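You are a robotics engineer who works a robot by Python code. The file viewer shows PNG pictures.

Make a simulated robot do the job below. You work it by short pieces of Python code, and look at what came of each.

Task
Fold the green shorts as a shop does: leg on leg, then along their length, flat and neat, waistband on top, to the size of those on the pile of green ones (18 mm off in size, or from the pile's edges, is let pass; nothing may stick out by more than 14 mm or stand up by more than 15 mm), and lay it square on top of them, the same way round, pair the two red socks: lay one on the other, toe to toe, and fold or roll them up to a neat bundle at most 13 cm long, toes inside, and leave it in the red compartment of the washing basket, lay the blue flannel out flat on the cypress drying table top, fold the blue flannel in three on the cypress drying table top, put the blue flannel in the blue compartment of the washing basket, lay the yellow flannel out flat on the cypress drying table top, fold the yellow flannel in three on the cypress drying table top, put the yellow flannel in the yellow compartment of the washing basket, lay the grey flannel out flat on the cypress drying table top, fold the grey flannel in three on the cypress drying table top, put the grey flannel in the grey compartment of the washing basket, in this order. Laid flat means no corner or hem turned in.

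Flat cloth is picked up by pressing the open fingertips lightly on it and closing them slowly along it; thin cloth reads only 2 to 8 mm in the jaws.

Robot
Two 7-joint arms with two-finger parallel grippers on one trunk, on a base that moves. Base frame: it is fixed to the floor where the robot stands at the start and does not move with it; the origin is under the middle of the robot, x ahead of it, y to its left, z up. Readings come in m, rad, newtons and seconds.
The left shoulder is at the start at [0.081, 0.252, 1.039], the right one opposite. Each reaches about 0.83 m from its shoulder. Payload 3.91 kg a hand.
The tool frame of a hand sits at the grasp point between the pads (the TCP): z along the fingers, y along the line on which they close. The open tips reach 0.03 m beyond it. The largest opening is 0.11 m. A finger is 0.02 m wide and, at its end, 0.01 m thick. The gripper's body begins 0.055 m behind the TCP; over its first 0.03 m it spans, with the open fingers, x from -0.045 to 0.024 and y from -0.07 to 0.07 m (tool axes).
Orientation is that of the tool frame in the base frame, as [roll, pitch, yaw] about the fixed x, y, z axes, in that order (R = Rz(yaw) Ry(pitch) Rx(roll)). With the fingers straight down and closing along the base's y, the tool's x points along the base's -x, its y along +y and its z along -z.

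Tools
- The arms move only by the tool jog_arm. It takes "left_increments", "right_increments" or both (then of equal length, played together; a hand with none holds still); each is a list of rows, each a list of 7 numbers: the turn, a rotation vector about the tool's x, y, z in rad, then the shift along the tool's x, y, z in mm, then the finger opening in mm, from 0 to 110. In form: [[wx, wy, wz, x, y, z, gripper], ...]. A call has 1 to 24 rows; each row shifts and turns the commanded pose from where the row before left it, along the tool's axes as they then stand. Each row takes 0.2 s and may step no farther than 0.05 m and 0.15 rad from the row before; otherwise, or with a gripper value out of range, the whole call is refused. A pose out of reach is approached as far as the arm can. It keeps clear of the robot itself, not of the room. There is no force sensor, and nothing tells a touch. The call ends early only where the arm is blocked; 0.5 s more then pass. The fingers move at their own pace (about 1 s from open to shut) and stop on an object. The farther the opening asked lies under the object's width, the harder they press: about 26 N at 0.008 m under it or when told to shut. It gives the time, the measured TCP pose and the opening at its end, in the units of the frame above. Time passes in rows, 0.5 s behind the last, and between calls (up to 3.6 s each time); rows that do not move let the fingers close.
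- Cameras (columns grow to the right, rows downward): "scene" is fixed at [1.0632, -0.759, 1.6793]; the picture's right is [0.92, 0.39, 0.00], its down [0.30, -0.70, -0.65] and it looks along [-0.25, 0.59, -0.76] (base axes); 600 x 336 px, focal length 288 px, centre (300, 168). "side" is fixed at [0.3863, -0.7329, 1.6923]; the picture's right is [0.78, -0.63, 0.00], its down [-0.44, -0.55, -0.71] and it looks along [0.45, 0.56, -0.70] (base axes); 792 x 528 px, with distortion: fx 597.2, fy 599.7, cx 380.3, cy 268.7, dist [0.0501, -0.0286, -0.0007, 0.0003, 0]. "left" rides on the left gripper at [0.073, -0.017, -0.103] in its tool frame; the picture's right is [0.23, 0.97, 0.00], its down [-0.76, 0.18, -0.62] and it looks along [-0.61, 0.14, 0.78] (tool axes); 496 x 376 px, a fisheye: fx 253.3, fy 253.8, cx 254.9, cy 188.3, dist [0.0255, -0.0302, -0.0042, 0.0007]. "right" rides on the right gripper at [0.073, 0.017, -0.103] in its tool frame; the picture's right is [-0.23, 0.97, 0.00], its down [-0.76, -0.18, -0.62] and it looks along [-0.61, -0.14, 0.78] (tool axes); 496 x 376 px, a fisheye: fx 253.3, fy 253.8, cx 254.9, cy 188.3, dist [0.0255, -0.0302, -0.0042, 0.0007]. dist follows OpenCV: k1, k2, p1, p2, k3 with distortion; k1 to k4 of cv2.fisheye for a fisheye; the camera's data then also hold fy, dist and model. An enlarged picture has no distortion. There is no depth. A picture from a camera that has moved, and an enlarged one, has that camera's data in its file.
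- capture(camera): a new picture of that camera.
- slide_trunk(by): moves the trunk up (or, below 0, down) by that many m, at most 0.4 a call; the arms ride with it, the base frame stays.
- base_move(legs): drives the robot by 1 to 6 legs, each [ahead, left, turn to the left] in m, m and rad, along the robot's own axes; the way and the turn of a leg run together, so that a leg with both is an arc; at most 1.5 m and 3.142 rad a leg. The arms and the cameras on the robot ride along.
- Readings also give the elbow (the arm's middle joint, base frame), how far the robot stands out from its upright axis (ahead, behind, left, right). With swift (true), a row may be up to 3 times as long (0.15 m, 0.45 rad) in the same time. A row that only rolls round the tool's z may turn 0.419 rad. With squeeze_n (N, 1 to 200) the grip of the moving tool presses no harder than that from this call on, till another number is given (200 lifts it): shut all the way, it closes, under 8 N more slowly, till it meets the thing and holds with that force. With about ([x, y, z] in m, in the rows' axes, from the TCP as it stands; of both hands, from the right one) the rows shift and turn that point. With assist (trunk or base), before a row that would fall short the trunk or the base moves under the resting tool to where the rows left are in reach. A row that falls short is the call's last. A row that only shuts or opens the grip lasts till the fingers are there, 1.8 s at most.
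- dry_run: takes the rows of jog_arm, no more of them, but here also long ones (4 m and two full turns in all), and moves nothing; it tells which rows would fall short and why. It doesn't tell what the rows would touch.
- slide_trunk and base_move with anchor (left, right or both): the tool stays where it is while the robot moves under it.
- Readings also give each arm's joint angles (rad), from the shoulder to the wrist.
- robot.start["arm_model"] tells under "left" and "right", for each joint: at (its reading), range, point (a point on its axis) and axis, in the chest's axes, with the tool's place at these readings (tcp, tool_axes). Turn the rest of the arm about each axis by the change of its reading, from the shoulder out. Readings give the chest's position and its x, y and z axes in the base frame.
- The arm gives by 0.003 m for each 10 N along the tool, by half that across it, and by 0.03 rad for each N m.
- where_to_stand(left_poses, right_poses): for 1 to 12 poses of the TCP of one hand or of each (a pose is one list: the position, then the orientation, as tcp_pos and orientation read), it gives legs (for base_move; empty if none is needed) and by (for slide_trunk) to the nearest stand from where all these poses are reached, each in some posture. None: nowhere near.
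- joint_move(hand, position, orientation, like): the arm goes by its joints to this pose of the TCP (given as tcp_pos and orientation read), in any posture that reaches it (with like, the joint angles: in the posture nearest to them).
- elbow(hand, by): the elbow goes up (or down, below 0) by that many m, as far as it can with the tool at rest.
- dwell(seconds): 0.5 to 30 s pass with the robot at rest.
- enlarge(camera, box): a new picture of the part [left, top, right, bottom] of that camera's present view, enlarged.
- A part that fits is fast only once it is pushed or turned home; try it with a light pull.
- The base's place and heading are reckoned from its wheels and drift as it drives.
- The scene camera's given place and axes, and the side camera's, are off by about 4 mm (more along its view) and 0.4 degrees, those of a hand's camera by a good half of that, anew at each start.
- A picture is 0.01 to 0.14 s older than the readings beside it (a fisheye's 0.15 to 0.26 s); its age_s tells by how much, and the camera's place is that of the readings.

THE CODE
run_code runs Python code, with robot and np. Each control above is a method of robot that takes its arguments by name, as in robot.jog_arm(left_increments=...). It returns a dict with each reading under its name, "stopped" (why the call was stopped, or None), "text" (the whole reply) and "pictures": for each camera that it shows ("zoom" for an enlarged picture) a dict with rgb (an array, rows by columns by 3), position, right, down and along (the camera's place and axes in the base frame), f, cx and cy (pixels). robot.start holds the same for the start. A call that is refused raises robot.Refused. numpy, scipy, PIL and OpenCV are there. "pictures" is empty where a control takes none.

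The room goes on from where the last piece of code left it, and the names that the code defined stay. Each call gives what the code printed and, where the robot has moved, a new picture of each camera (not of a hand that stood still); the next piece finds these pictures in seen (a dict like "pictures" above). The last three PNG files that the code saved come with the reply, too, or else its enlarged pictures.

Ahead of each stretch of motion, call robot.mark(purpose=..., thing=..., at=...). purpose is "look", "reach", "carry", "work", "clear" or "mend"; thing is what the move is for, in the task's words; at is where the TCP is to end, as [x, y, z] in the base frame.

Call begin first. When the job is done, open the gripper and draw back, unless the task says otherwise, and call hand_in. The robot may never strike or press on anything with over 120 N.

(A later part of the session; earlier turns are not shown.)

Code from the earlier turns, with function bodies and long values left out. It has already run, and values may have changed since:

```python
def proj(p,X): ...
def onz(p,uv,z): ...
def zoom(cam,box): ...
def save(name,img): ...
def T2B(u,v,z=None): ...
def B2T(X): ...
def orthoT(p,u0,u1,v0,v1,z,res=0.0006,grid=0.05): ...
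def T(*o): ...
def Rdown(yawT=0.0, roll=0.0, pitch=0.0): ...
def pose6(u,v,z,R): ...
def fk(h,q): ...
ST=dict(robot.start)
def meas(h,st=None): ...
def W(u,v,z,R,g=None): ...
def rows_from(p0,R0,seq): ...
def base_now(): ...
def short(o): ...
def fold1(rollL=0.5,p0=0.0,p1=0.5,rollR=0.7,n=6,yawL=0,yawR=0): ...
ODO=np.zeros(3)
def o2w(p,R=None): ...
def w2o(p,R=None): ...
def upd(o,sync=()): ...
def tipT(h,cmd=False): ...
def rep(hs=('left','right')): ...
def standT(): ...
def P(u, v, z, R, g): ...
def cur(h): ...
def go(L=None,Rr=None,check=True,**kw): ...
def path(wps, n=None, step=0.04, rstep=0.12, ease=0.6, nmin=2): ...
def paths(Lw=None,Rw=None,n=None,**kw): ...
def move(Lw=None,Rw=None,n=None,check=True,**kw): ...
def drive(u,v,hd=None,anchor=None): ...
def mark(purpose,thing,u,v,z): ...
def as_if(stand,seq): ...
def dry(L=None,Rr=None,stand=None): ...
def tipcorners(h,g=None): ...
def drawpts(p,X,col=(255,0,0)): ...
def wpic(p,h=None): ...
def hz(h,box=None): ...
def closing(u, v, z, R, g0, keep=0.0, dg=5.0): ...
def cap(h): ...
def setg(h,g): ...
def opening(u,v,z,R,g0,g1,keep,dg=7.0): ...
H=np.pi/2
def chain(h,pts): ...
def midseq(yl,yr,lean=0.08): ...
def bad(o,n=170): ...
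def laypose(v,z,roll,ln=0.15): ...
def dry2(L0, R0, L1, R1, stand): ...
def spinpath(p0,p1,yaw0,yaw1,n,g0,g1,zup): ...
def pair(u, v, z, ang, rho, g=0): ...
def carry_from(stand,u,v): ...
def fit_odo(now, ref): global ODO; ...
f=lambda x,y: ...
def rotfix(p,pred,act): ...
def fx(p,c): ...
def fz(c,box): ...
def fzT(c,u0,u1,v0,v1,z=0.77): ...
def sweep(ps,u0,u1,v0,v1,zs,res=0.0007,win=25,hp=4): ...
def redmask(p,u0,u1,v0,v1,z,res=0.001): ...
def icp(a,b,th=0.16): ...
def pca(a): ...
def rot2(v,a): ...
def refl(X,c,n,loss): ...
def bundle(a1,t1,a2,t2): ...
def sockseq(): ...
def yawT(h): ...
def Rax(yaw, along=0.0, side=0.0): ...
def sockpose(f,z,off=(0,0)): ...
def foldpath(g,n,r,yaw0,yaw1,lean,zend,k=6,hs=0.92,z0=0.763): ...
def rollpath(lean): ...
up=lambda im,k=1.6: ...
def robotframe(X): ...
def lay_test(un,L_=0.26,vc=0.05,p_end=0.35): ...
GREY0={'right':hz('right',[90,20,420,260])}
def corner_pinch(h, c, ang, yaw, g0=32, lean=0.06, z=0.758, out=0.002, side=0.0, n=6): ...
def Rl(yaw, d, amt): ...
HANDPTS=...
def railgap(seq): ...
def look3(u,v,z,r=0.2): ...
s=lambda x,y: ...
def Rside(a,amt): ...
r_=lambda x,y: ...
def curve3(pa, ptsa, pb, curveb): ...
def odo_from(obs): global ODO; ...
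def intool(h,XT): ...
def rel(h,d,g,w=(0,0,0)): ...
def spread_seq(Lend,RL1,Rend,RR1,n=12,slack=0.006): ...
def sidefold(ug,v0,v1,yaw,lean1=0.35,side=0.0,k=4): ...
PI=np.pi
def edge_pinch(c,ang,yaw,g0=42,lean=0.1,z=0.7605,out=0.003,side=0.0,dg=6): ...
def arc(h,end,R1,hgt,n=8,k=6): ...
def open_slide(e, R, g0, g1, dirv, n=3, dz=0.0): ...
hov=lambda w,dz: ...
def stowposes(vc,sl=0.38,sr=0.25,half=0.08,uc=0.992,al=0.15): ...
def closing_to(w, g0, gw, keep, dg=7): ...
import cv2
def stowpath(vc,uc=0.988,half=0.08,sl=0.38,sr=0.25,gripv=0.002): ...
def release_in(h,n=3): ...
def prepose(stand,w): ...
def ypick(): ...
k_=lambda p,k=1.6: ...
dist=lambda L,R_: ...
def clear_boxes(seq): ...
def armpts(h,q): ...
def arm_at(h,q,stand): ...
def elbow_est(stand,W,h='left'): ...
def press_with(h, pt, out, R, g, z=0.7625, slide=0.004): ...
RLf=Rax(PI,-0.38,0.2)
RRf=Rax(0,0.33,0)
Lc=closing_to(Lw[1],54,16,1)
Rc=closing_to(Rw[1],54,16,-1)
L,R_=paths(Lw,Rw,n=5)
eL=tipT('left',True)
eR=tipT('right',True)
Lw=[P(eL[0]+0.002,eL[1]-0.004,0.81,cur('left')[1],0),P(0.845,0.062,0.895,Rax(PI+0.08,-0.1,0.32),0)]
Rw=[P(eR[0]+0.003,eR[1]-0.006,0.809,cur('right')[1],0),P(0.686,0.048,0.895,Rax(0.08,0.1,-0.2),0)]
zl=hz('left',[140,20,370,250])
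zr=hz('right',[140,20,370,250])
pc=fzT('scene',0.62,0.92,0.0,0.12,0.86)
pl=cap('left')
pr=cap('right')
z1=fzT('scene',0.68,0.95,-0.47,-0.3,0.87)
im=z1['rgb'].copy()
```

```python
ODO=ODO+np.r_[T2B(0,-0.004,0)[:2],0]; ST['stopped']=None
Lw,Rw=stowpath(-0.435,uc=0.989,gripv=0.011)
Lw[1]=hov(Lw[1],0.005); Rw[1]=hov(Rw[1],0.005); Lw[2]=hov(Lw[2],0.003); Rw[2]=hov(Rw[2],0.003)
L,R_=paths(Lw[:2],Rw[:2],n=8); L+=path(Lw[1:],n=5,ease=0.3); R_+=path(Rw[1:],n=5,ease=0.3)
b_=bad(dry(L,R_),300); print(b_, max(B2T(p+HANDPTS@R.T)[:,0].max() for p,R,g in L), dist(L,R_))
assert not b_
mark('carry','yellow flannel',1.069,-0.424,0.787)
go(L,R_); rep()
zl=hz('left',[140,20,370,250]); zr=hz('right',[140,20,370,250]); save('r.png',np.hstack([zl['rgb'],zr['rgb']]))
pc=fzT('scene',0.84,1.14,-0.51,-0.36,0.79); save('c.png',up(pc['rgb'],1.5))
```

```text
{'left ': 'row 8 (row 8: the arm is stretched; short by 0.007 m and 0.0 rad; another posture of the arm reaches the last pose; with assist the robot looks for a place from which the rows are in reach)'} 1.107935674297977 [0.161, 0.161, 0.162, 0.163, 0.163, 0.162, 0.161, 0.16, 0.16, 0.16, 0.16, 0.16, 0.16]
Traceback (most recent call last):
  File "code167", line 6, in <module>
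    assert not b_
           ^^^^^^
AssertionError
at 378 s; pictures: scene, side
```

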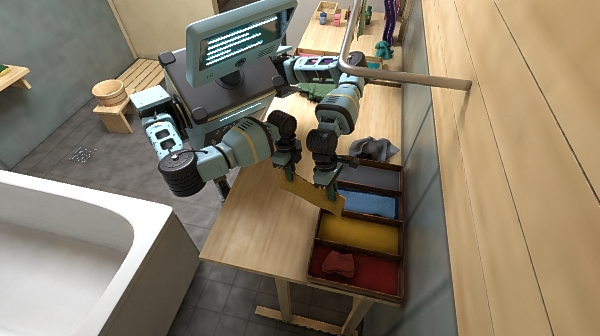

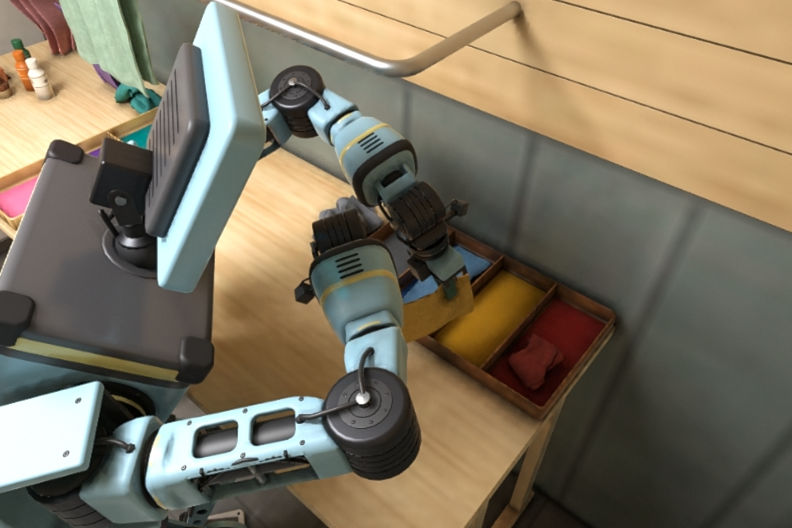

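```python
vc_=-0.435; uc=0.989; half=0.08; sl=0.41; sr=0.27
Lw=[P(uc+half-0.025,vc_-0.026,0.875,Rax(PI,-0.2,sl),0),P(uc+half,vc_-0.031,0.84,Rax(PI,-0.23,sl),0),P(uc+half,vc_-0.022,0.811,Rax(PI,-0.23,sl),0),P(uc+half,vc_+0.011,0.787,Rax(PI,-0.22,sl),0)]
Rw=[P(uc-half-0.025,vc_-0.026,0.875,Rax(0,0.14,-sr),0),P(uc-half,vc_-0.031,0.839,Rax(0,0.17,-sr),0),P(uc-half,vc_-0.022,0.810,Rax(0,0.19,-sr),0),P(uc-half,vc_+0.011,0.786,Rax(0,0.2,-sr),0)]
L,R_=paths(Lw[:2],Rw[:2],n=8); L+=path(Lw[1:],n=5,ease=0.3); R_+=path(Rw[1:],n=5,ease=0.3)
b_=bad(dry(L,R_),300); print(b_)
assert not b_
mark('carry','yellow flannel',1.069,-0.424,0.787)
go(L,R_); rep()
zl=hz('left',[140,20,370,250]); zr=hz('right',[140,20,370,250]); save('r.png',np.hstack([zl['rgb'],zr['rgb']]))
pc=fzT('scene',0.84,1.14,-0.51,-0.36,0.79); save('c.png',up(pc['rgb'],1.5))
```

```text
{}
left tip [ 1.069  -0.4263  0.7878] err mm [ 0.4 -2.1  0.7] rot [-0.002 -0.004 -0.005] grip 0.0094 q [2.264, 0.255, -2.028, 0.963, -1.639, 0.995, 1.499]
right tip [ 0.9084 -0.423   0.7856] err mm [-0.8  0.9 -0.4] rot [-0.     0.002 -0.002] grip 0.0077 q [2.133, -0.089, -1.693, 1.04, -1.833, 1.306, -2.648]
t 381.1 base [ 0.3736 -0.072  -0.6911] chest [0.4571, -0.018, 1.0503] None
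at 381 s; pictures: scene, right, left, side, r.png, c.png
```

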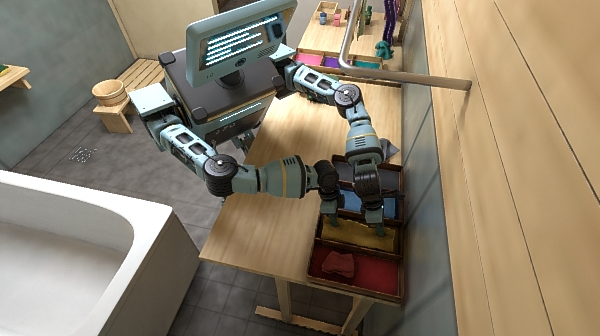

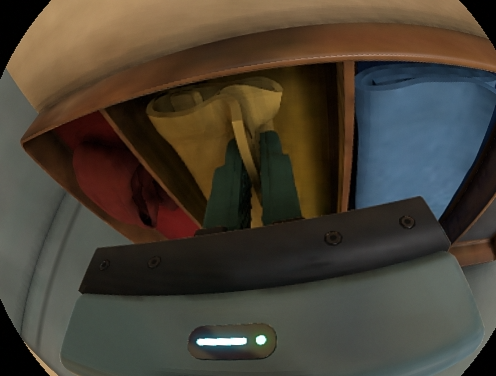

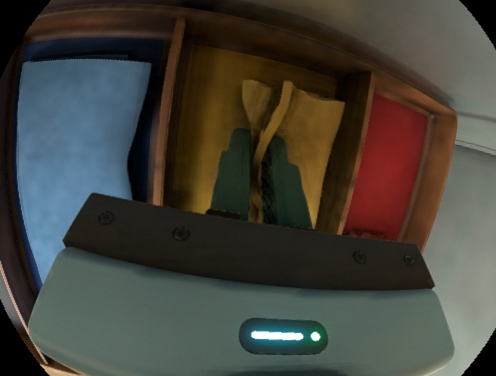

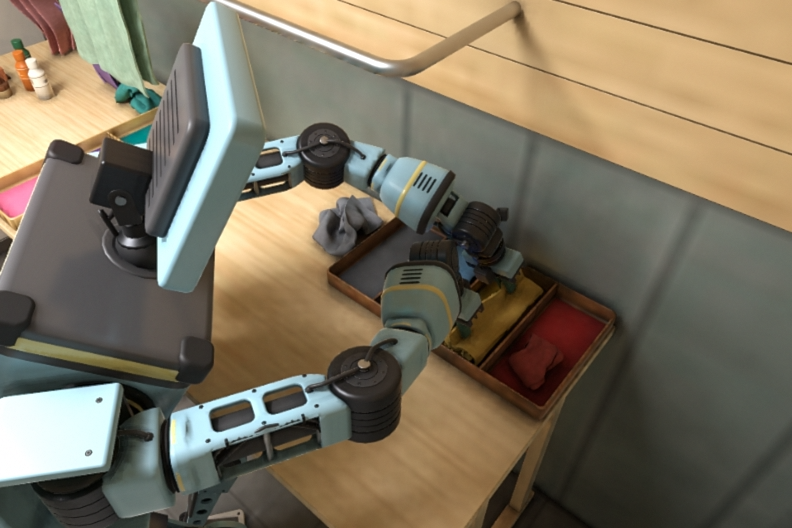

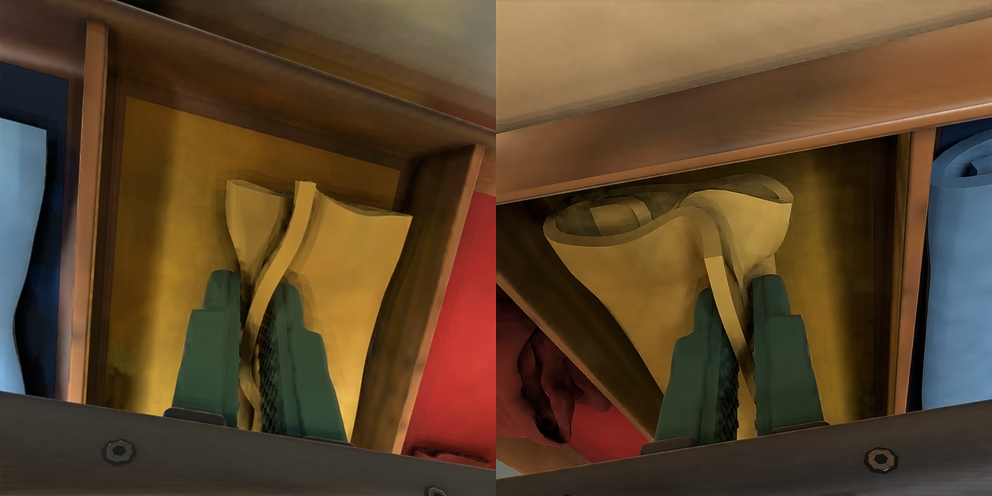

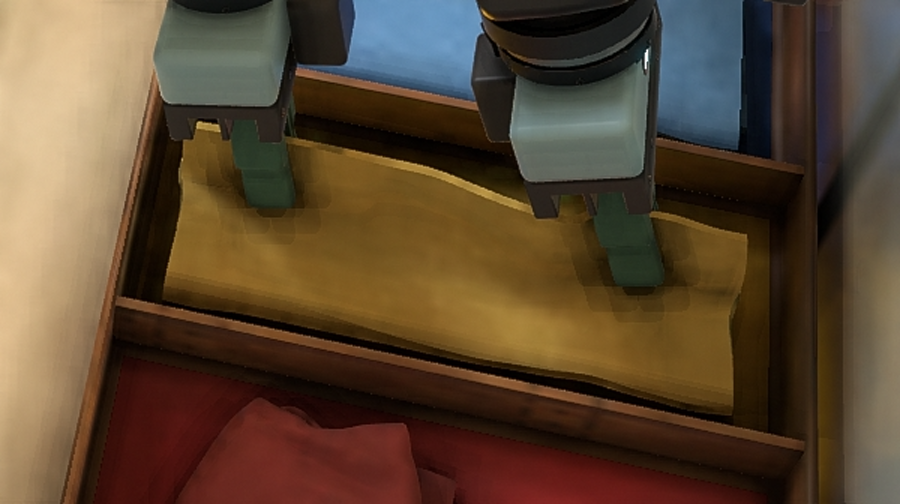

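```python
def release_in(h):
    e=tipT(h,True); R=cur(h)[1]
    return [P(e[0],e[1]+dv,e[2]+dz,R,g) for g,dv,dz in ((20,0.004,0.002),(32,0.008,0.007),(44,0.013,0.018))]
L=release_in('left'); R_=release_in('right')
eL=tipT('left',True); eR=tipT('right',True)
L+=path([L[-1],P(eL[0]-0.012,eL[1]+0.028,0.835,cur('left')[1],50),P(eL[0]-0.04,eL[1]+0.065,0.885,Rax(PI-0.15,-0.25,0.38),50)],n=5,ease=0.3)
R_+=path([R_[-1],P(eR[0]-0.008,eR[1]+0.028,0.835,cur('right')[1],50),P(eR[0]-0.06,eR[1]+0.035,0.885,Rax(0,0.1,-0.25),50)],n=5,ease=0.3)
mark('clear','yellow flannel',eL[0]-0.04,eL[1]+0.065,0.885)
go(L,R_); rep()
pc=fzT('scene',0.84,1.14,-0.51,-0.36,0.79); save('c.png',up(pc['rgb'],1.5))
pr=cap('right'); save('r.png',up(pr['rgb']))
ps=fzT('side',0.89,1.13,-0.11,0.08,0.78); save('s.png',up(ps['rgb'],1.3))
```

```text
left tip [ 1.0272 -0.358   0.8852] err mm [-2.1  0.5  0.2] rot [-0.    -0.006 -0.003] grip 0.0505 q [2.499, 0.565, -1.976, 1.475, -1.623, 1.086, 1.487]
right tip [ 0.8475 -0.3891  0.8847] err mm [-1.4 -0.4 -0.3] rot [-0.001  0.003  0.006] grip 0.0506 q [2.278, 0.075, -1.555, 1.401, -1.682, 1.477, -2.505]
t 383.1 base [ 0.3736 -0.072  -0.6911] chest [0.4571, -0.0177, 1.0502] None
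at 383 s; pictures: scene, right, left, side, c.png, r.png, s.png
```

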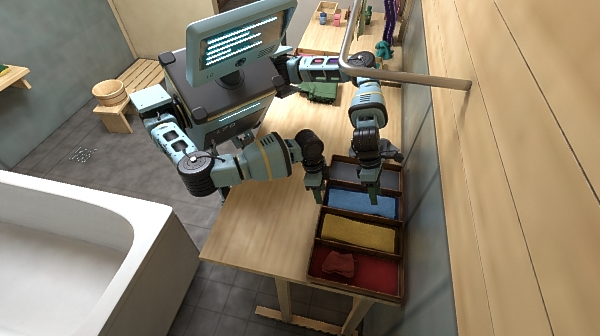

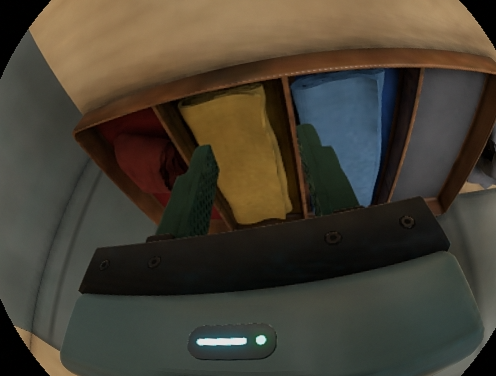

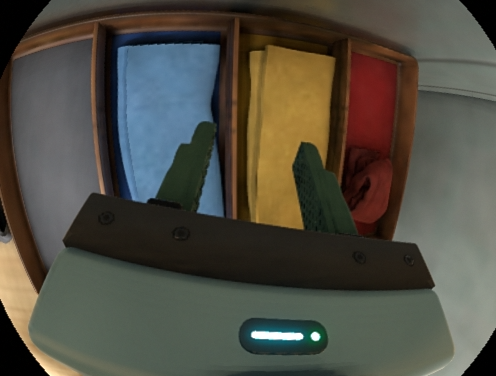

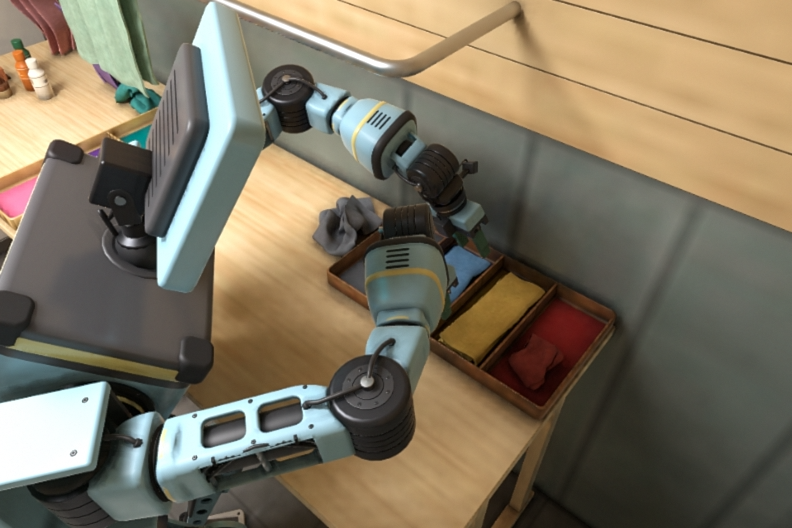

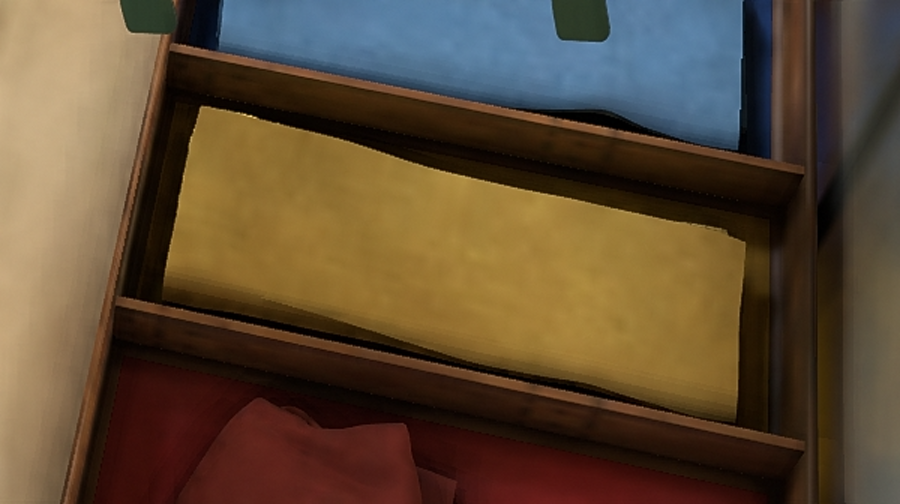

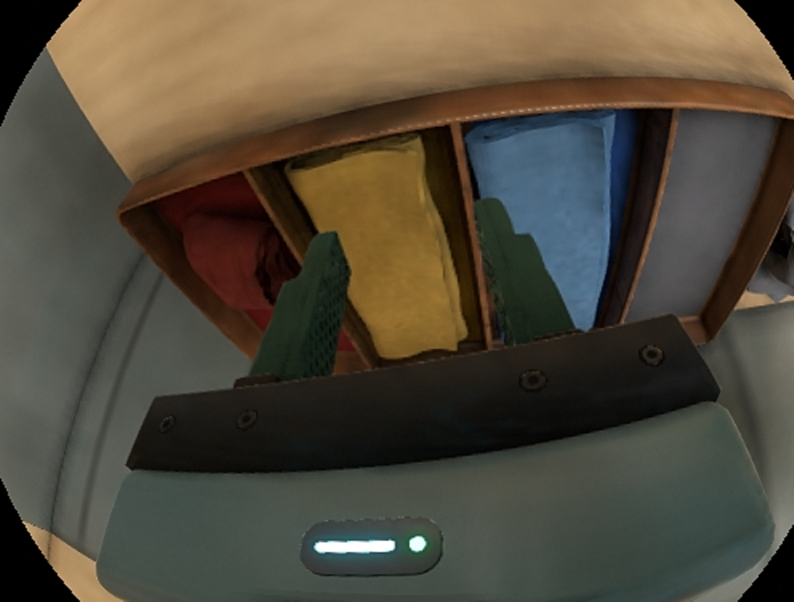

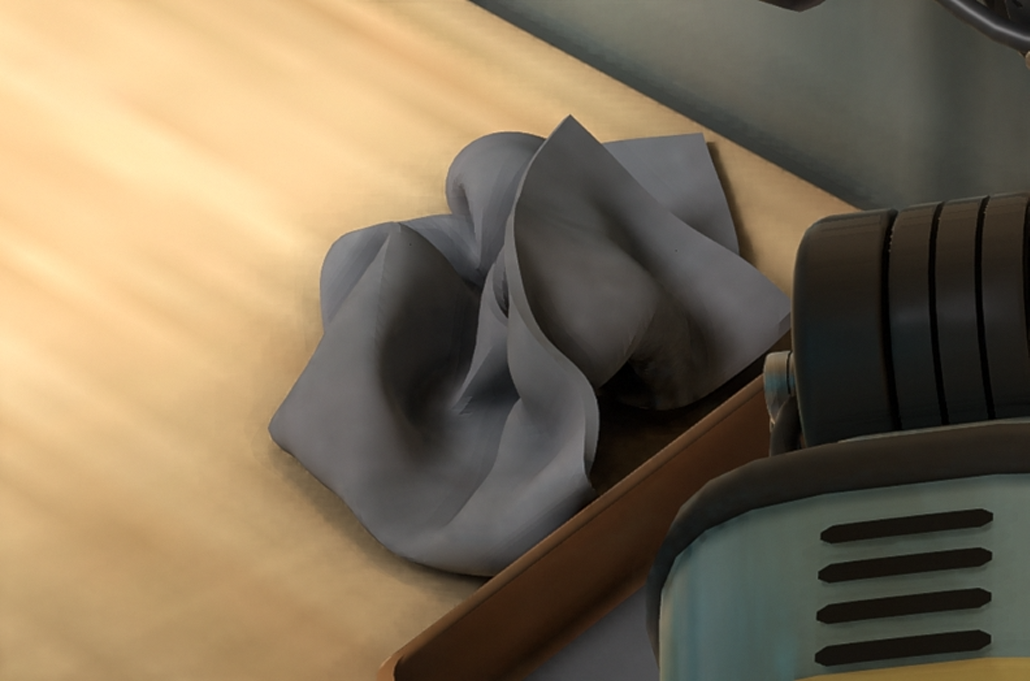

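```python
psg=ps
save('s.png',orthoT(psg,0.88,1.15,-0.13,0.10,0.775,res=0.0004))
pcg=fzT('scene',0.89,1.14,-0.12,0.08,0.78); save('c.png',up(pcg['rgb'],1.5))
g0=GREY0['right']; print(type(g0), g0.keys() if isinstance(g0,dict) else None)
save('r.png',up(g0['rgb'],1.6))
```

```text
<class 'dict'> dict_keys(['position', 'right', 'down', 'along', 'f', 'cx', 'cy', 'age_s', 'rgb'])
at 383 s; pictures: s.png, c.png, r.png
```

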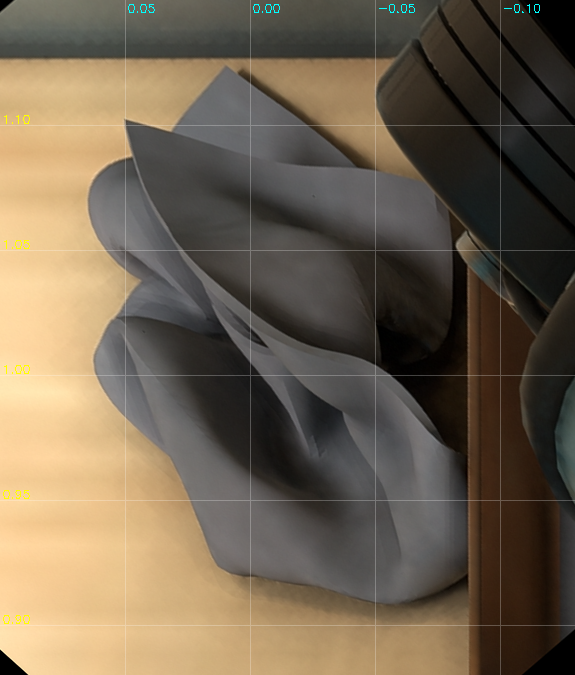

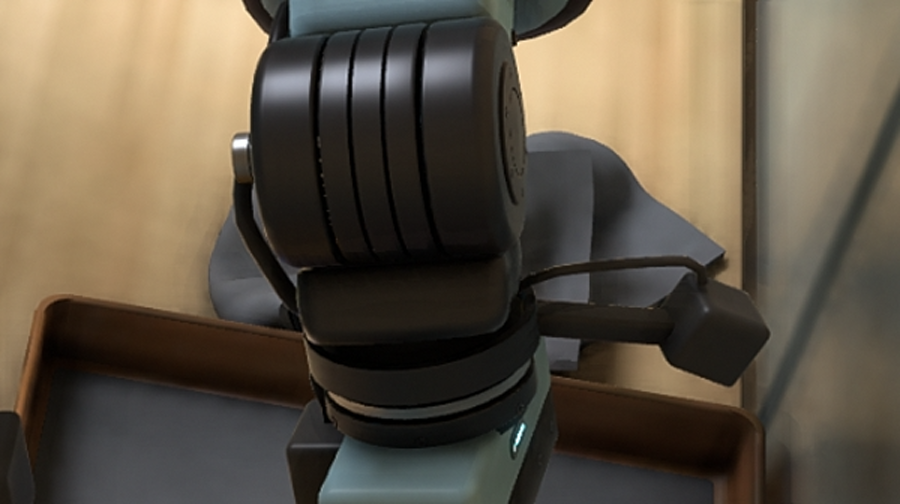

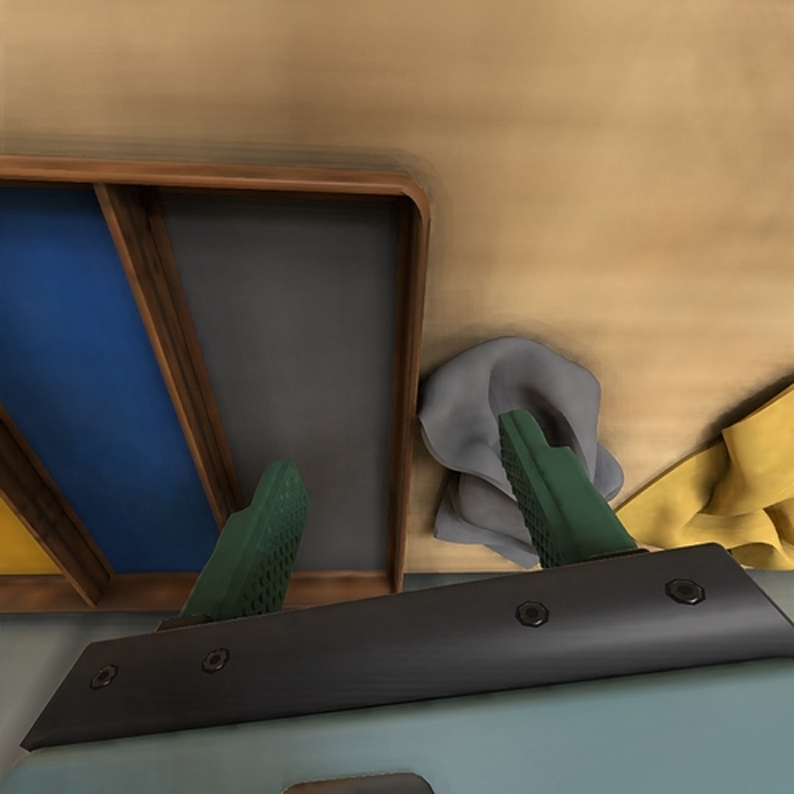

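```python
G1=T((psg,k_((570,117),1.3)),(pcg,k_((592,151),1.5))); G2=T((psg,k_((703,134),1.3)),(pcg,k_((724,252),1.5))); print(G1,G2)
print(curve3(psg,[k_(q,1.3) for q in [(610,152),(680,220),(740,258),(785,300)]],pcg,[k_(q,1.5) for q in [(592,151),(592,230),(590,300),(578,368)]]))
print(curve3(pcg,[k_(q,1.5) for q in [(560,151),(530,152)]],psg,[k_(q,1.3) for q in [(570,117),(535,160),(513,215),(512,280),(530,335),(585,385)]]))
print(T((psg,k_((738,250),1.3)),(pcg,k_((672,295),1.5))), T((psg,k_((605,141),1.3)),(pcg,k_((640,185),1.5))))
```

```text
(array([1.0639, 0.0119, 0.8134]), [0.0014, 0.0014]) (array([1.1314, 0.0151, 0.7645]), [0.0021, 0.0021])
[[ 1.0652 -0.0035  0.8078]
 [ 1.0695 -0.0294  0.7909]
 [ 1.0703 -0.0544  0.7879]
 [ 1.0692 -0.0744  0.7821]]
[[1.0514 0.0143 0.8066]
 [1.0382 0.0062 0.8109]]
(array([ 1.1096, -0.0156,  0.7531]), [0.0057, 0.0057]) (array([1.0894, 0.0222, 0.7859]), [0.0006, 0.0006])
at 383 s; pictures: none, as the robot has not moved
```

```python
RG1=Rl(-PI/4,PI-0.15,0.33)
g1=np.array([1.064,0.012]); din=np.array([-1,-1])/2**0.5
m1=g1+din*0.014
Rh=P(1.025,-0.005,0.885,RG1,42); Rg=P(*m1,0.793,RG1,42)
Rpull=P(0.775,-0.02,0.86,Rl(-0.45,PI+0.4,0.1),0)
Lwait=P(0.80,0.24,0.92,Rax(PI+0.6,0,0),46)
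Lw,Lc=edge_pinch((1.01,0.02),np.radians(135),PI+PI/4,g0=46)
print(max(B2T(p+HANDPTS@R.T)[:,0].max() for p,R,g in (Rh,Rg)))
for st in [(0.37,0.07,-0.05),(0.37,0.05,0.0),(0.36,0.09,-0.1),(0.38,0.1,-0.15),(0.35,0.05,0.0)]:
    print(st,bad(dry([Lwait]*3+[hov(Lw[0],0.05),Lw[1],Lc[-1]],[Rh,Rg]+[Rpull]*4,stand=st),140))
```

```text
1.1073554852880643
(0.37, 0.07, -0.05) {}
(0.37, 0.05, 0.0) {}
(0.36, 0.09, -0.1) {}
(0.38, 0.1, -0.15) {}
(0.35, 0.05, 0.0) {'left ': 'row 4, 5 (row 4: the arm is stretched; short by 0.011 m and 0.0 rad; the last pose is in reach with the trunk moved by -0.25 m; with assist '}
at 383 s; pictures: scene, side
```

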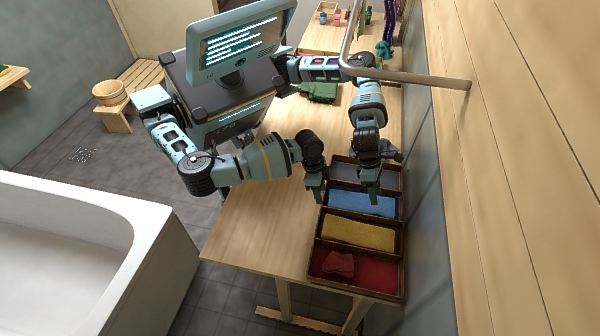

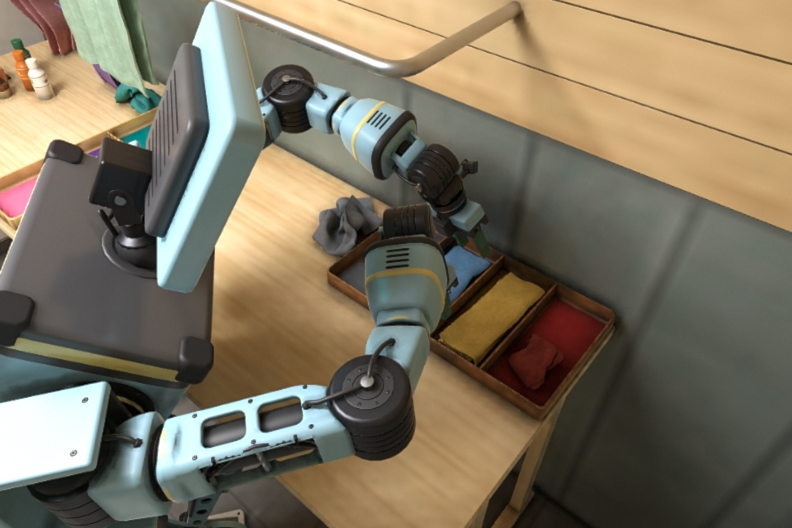

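```python
def towelgap(stand,w,frac=None):
    p,R,g=w; W=B2T(p-0.19*R[:,2])[:2]; E,n=elbow_est(stand,W)
    pts=np.array([E+(W-E)*t for t in np.linspace(0,1,8)]); out=[]
    s0=np.array(standT())
    for f_ in (np.linspace(0,1,12) if frac is None else [1.0]):
        s_=s0+(np.array(stand)-s0)*f_; a=s_[2]-stand[2]; Rz=np.array([[np.cos(a),-np.sin(a)],[np.sin(a),np.cos(a)]])
        X=(pts-np.array(stand[:2]))@Rz.T+s_[:2]
        out.append(np.hypot(np.maximum(0,np.maximum(0.833-X[:,0],X[:,0]-0.875)),np.maximum(0,0.42-X[:,1])).min()-0.055)
    return round(float(min(out)),3)
Lwait=P(0.97,0.20,0.92,Rax(PI+0.6,0,0.1),46)
Lw,Lc=edge_pinch((0.99,0.02),np.radians(135),PI+PI/4,g0=46)
for st in [(0.37,0.075,-0.08),(0.37,0.04,-0.06),(0.37,0.02,-0.05),(0.36,0.03,-0.1),(0.37,0.0,-0.03)]:
    print(st,towelgap(st,Lwait),towelgap(st,Lw[1],1),bad(dry([Lwait]*3+[hov(Lw[0],0.05),Lw[1],Lc[-1]],[Rh,Rg]+[Rpull]*4,stand=st),140))
```

```text
(0.37, 0.075, -0.08) -0.022 0.114 {}
(0.37, 0.04, -0.06) -0.007 0.114 {}
(0.37, 0.02, -0.05) 0.002 0.116 {}
(0.36, 0.03, -0.1) -0.001 0.113 {}
(0.37, 0.0, -0.03) 0.014 0.12 {}
at 383 s; pictures: scene, side
```

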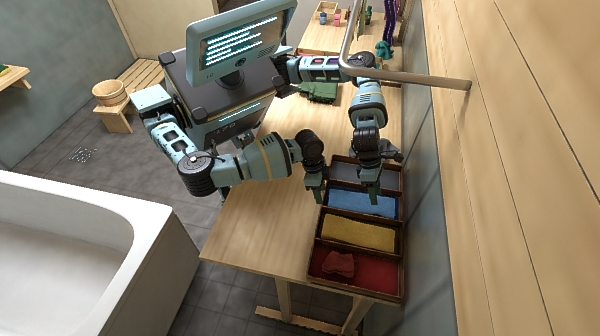

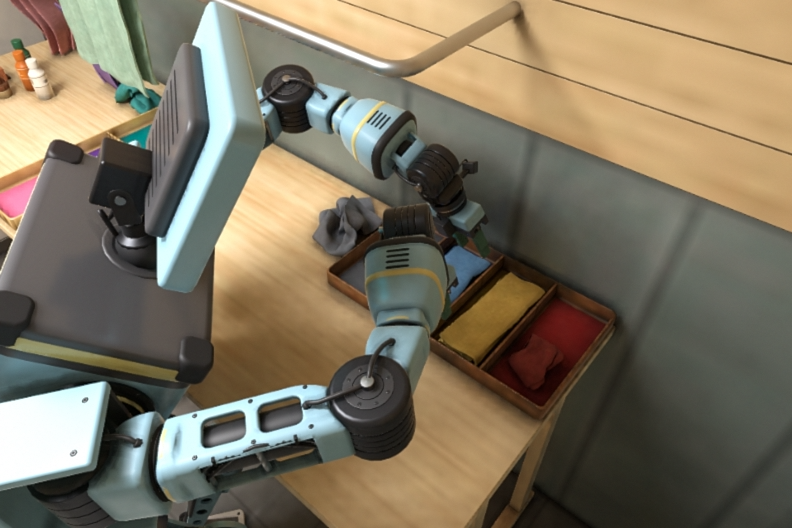

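```python
Lwait=P(0.965,0.175,0.925,Rax(PI+0.55,0,0.05),46)
Rh=P(1.02,-0.02,0.885,RG1,42)
best=None
for st in [(0.365,-0.01,-0.1),(0.365,0.0,-0.08),(0.37,-0.01,-0.05),(0.37,0.0,-0.03)]:
    b_=bad(dry([Lwait]*3+[hov(Lw[0],0.05),Lw[1],Lc[-1]],[Rh,Rg]+[Rpull]*4,stand=st),140); g_=towelgap(st,Lwait); print(st,g_,b_)
    if not b_ and best is None: best=st
S3=best
pL=prepose(S3,Lwait); pR=prepose(S3,Rh)
rad=max(np.linalg.norm(B2T(p+HANDPTS@R.T)[:,:2]-np.array(standT()[:2]),axis=1).max() for p,R,g in (pL,pR)); print(S3,'sweep to u',round(rad+0.38,3))
L,R_=paths([pL],[pR]); print(len(L),bad(dry(L,R_),200))
```

```text
(0.365, -0.01, -0.1) 0.016 {'right': "row 2 (row 2: the arm would meet the robot's body; short by 0.021 m and 0.0 rad; another posture of the arm reaches the last pose; with assi"}
(0.365, 0.0, -0.08) 0.014 {}
(0.37, -0.01, -0.05) 0.019 {}
(0.37, 0.0, -0.03) 0.018 {}
(0.365, 0.0, -0.08) sweep to u 1.103
14 {}
at 383 s; pictures: scene, side
```

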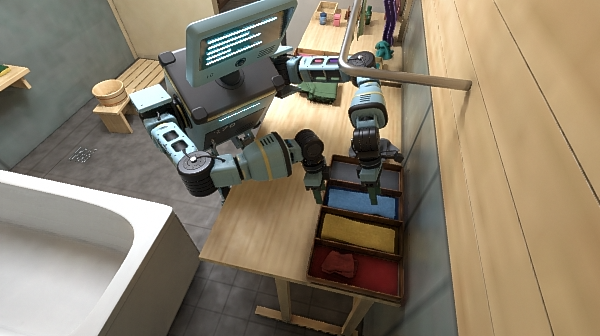

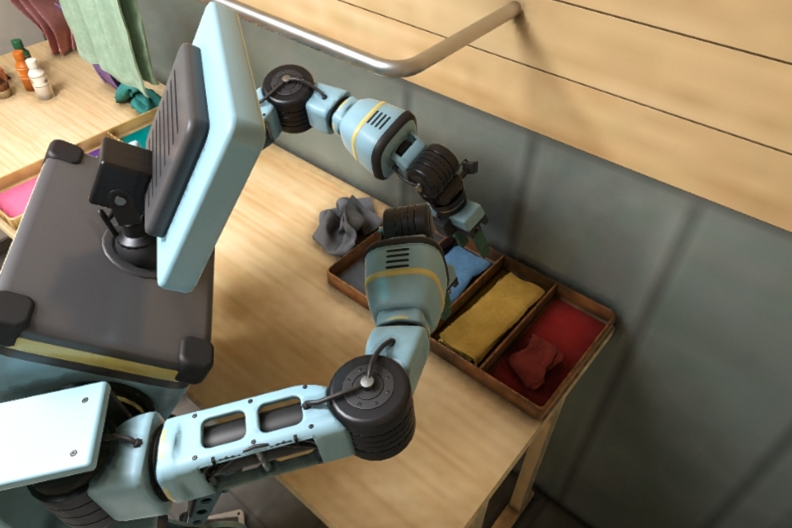

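```python
S3=(0.37,0.0,-0.05)
pL=prepose(S3,Lwait); pR=prepose(S3,Rh)
L,R_=paths([pL],[pR]); print(railgap(L),railgap([Lwait]))
mark('reach','grey flannel',1.02,-0.02,0.885)
go(L,R_); rep()
s0=np.array(standT()); gaps=[]
for f_ in np.linspace(0,1,15):
    X=arm_at('left',ST['left_joint angles'],s0+(np.array(S3)-s0)*f_)[[3,4,5]]
    gaps.append(np.hypot(np.maximum(0,np.maximum(0.833-X[:,0],X[:,0]-0.875)),np.maximum(0,0.42-X[:,1])).min()-0.055)
print(np.round(gaps,3),X.round(3))
if min(gaps)>0.012:
    drive(*S3); rep()
    pl=cap('left'); pr=cap('right'); save('l.png',up(pl['rgb'])); save('r.png',up(pr['rgb']))
    pcg=fzT('scene',0.89,1.14,-0.12,0.08,0.78); save('c.png',up(pcg['rgb'],1.5))
```

```text
0.11 0.118
left tip [ 0.9538 -0.289   0.9261] err mm [-1.1 -1.8  1.1] rot [-0.001 -0.004 -0.005] grip 0.046 q [2.601, 0.576, -1.932, 1.494, -1.246, 1.489, 1.438]
right tip [ 0.8834 -0.4767  0.8853] err mm [0.8 0.3 0.3] rot [-0.002  0.004  0.002] grip 0.0426 q [2.251, 0.031, -1.548, 1.115, -1.801, 1.515, -1.325]
t 386.3 base [ 0.3736 -0.072  -0.6911] chest [0.4572, -0.018, 1.0498] None
[0.348 0.318 0.289 0.26  0.231 0.203 0.176 0.149 0.122 0.097 0.073 0.054 0.041 0.037 0.036] [[0.74  0.389 1.156]
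 [0.824 0.33  1.159]
 [0.955 0.168 1.144]]
left tip [0.9692 0.1627 0.9235] err mm [0. 0. 0.] rot [0. 0. 0.] grip 0.046 q [2.601, 0.578, -1.932, 1.494, -1.246, 1.489, 1.436]
right tip [ 1.0188 -0.0312  0.8851] err mm [0. 0. 0.] rot [0. 0. 0.] grip 0.0426 q [2.253, 0.033, -1.548, 1.119, -1.803, 1.515, -1.325]
t 388.5 base [ 0.3655 -0.0006 -0.0721] chest [0.4419, 0.0878, 1.0515] None
at 388 s; pictures: scene, right, left, side, l.png, r.png, c.png
```

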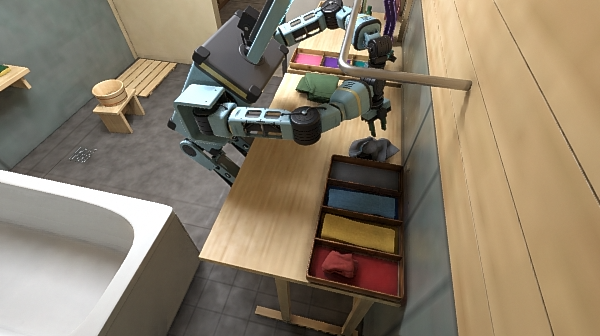

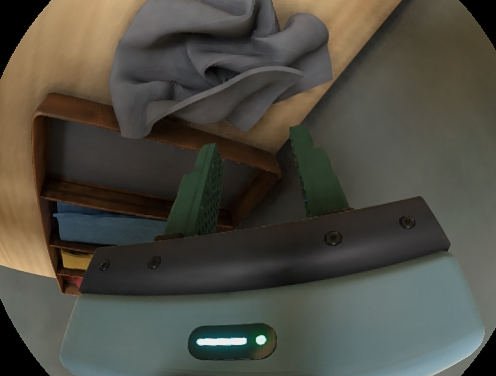

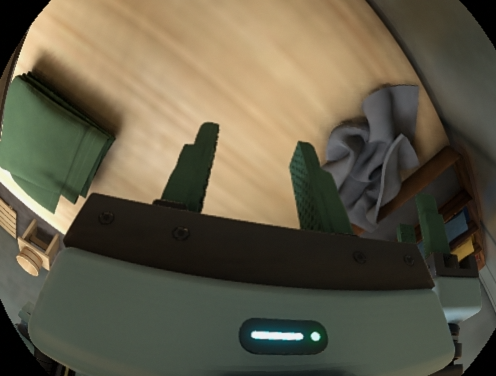

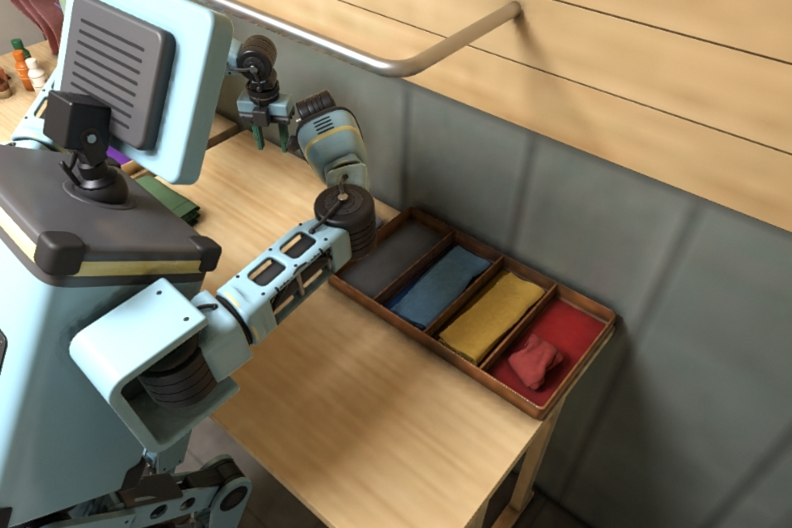

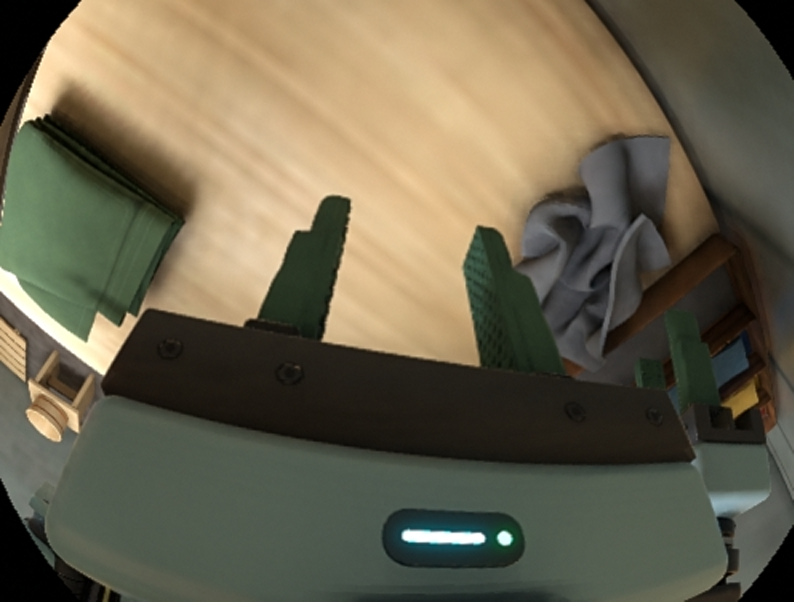

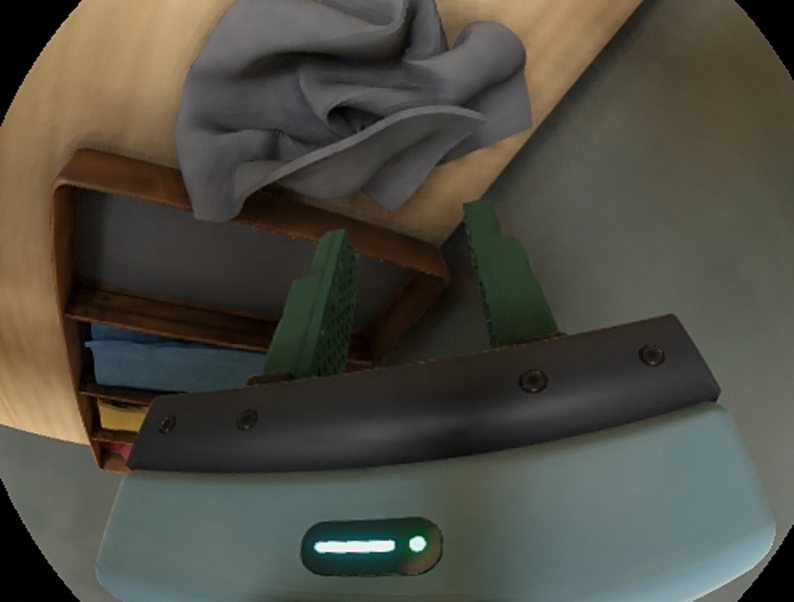

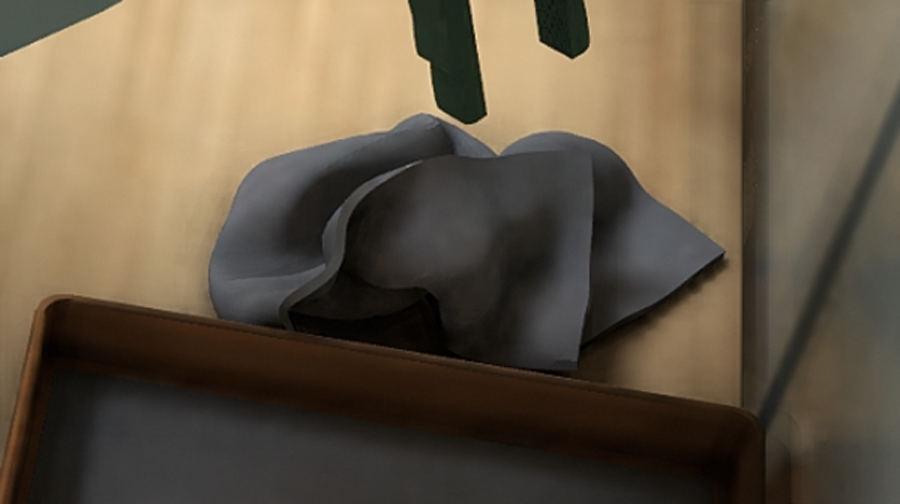

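```python
zr=hz('right',[170,0,350,150]); zl=hz('left',[345,70,445,230])
save('r.png',up(zr['rgb'],1.6)); save('l.png',up(zl['rgb'],1.6))
print('G1 hands',T((pr,k_((485,117))),(pl,k_((648,215)))),'G2',T((pr,k_((531,125))),(pl,k_((668,138)))))
print('G1 scene+right',T((pr,k_((485,117))),(pcg,k_((592,151),1.5))))
print(B2T(onz(pr,k_((531,125)),0.7645)),B2T(onz(pl,k_((668,138)),0.7645)))
print(B2T(onz(pr,k_((485,117)),0.8134)),B2T(onz(pl,k_((648,215)),0.8134)))
im=pcg['rgb'].copy()
for q in np.atleast_2d(proj(pcg,np.array(tipcorners('right')))): cv2.circle(im,(int(round(q[0])),int(round(q[1]))),1,(255,0,0),-1)
save('c.png',up(im,1.5))
```

```text
G1 hands (array([1.0677, 0.0102, 0.8106]), [0.0022, 0.0022]) G2 (array([1.1344, 0.0163, 0.7613]), [0.0002, 0.0002])
G1 scene+right (array([1.0641, 0.0116, 0.812 ]), [0.0003, 0.0003])
[1.1315 0.0168 0.7645] [1.1334 0.0183 0.7645]
[1.0635 0.012  0.8134] [1.0689 0.0104 0.8134]
at 388 s; pictures: r.png, l.png, c.png
```

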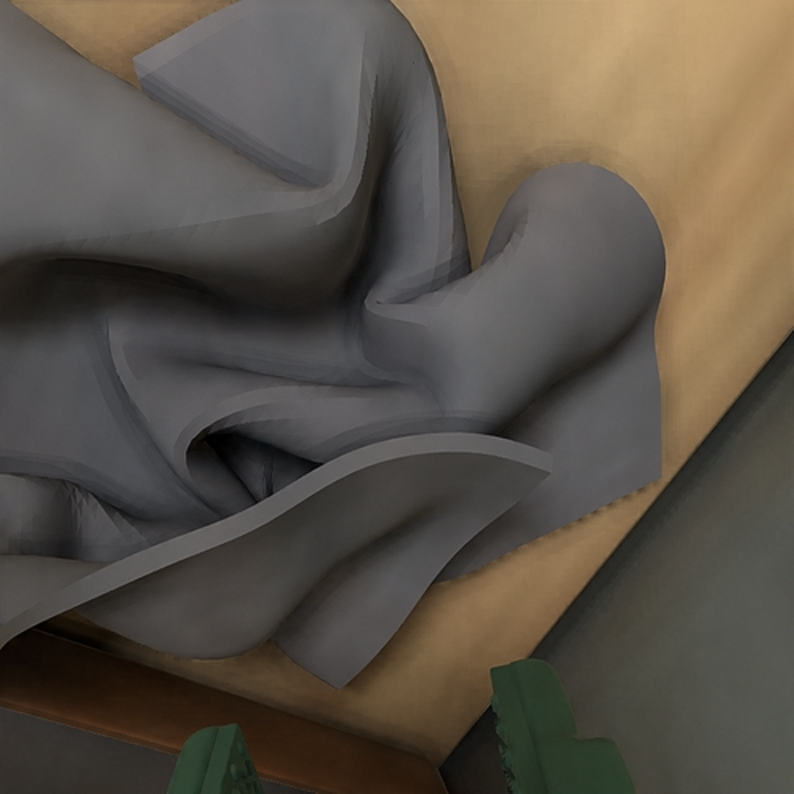

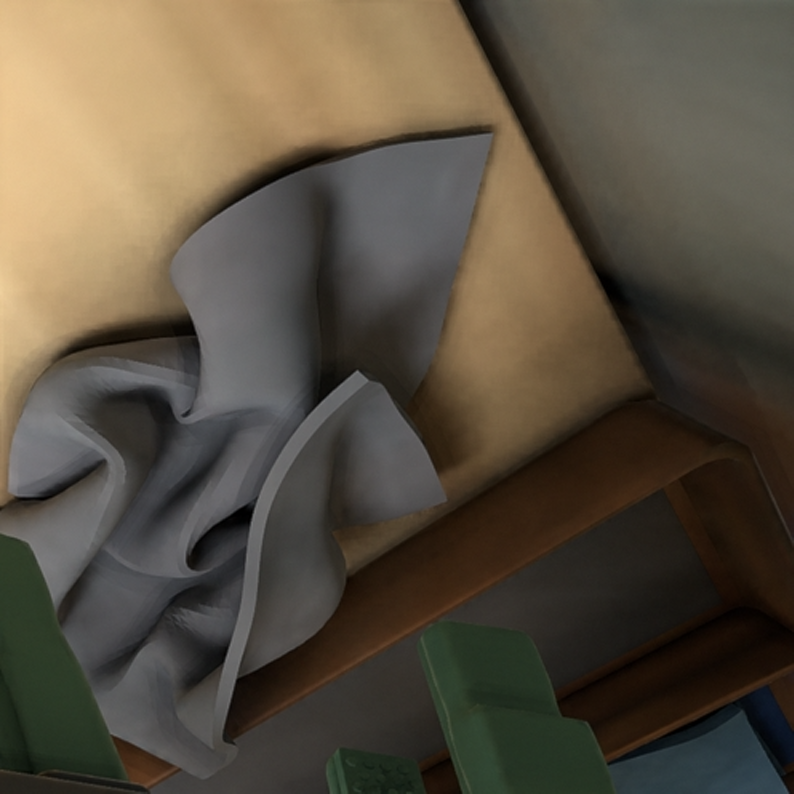

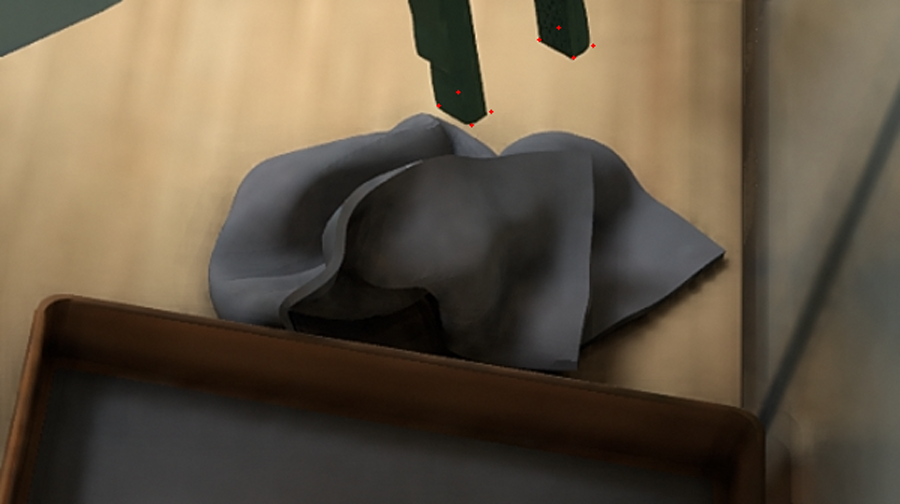

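```python
hemR=[k_(q) for q in [(551,470),(500,448),(450,440),(400,447),(340,470),(260,522),(150,565),(60,610),(10,640)]]
hemL=[k_(q) for q in [(365,376),(320,412),(275,465),(253,525),(246,600),(232,670),(218,720),(222,750)]]
print(curve3(zr,hemR,zl,hemL).round(4))
print(curve3(zr,hemR,pcg,[k_(q,1.5) for q in [(592,151),(520,153),(450,156),(390,172),(345,210),(333,260),(290,300),(285,325)]]).round(4))
print(curve3(zr,[k_(q) for q in [(515,495),(470,545),(430,590),(385,645),(340,688)]],pcg,[k_(q,1.5) for q in [(592,151),(593,230),(589,300),(578,368)]]).round(4))
```

```text
[[ 1.067   0.0101  0.8119]
 [ 1.0535  0.008   0.8104]
 [ 1.0413  0.0042  0.8112]
 [ 1.0336 -0.0029  0.8078]
 [ 1.0266 -0.0151  0.8018]
 [ 1.0375 -0.0566  0.7447]
 [ 0.9893 -0.0417  0.8273]
 [ 0.9726 -0.0476  0.8455]
 [ 0.9686 -0.0663  0.832 ]]
[[ 1.0644  0.0101  0.814 ]
 [ 1.0523  0.0083  0.8121]
 [ 1.0406  0.0045  0.8126]
 [ 1.0299 -0.0011  0.8152]
 [ 1.0185 -0.0096  0.8201]
 [ 1.0049 -0.0231  0.8293]
 [ 0.9874 -0.0383  0.834 ]
 [ 0.9745 -0.053   0.8366]
 [ 0.9679 -0.0636  0.8361]]
[[ 1.065   0.0008  0.8089]
 [ 1.0674 -0.0165  0.8015]
 [ 1.0687 -0.0337  0.796 ]
 [ 1.0694 -0.0557  0.7916]
 [ 1.0684 -0.0775  0.7856]]
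at 388 s; pictures: none, as the robot has not moved
```

```python
g1=np.array([1.0642,0.0112]); an=np.radians(-125); din=np.array([np.cos(an),np.sin(an)]); m1=g1+din*0.017
for dr in (PI-0.35,PI-0.25,PI-0.15,PI):
    RG1=Rl(an+H,dr,0.34)
    Rs=path([cur('right'),P(m1[0]-0.008,m1[1]+0.001,0.835,RG1,46),P(*m1,0.795,RG1,46)],n=6)
    Rc=closing(*m1,0.795,RG1,46,keep=-0.4,dg=6)
    b_=bad(dry(None,Rs+Rc)); print(round(dr,2),b_,max(B2T(p+HANDPTS@R.T)[:,0].max() for p,R,g in Rs))
    if not b_: break
assert not b_
print(B2T(Rc[-1][0]+0.03*Rc[-1][1][:,2]))
mark('reach','grey flannel',*m1,0.795)
go(None,Rs); 
zr=hz('right',[150,40,350,230]); save('r0.png',up(zr['rgb'],1.3))
pcg=fzT('scene',0.95,1.14,-0.08,0.06,0.79); save('c.png',up(pcg['rgb'],1.4))
zl=hz('left',[345,70,445,230]); save('l.png',up(zl['rgb'],1.3))
```

```text
2.79 {} 1.1053606909635547
[ 1.0497 -0.0096  0.7943]
at 390 s; pictures: scene, right, side, r0.png, c.png, l.png
```

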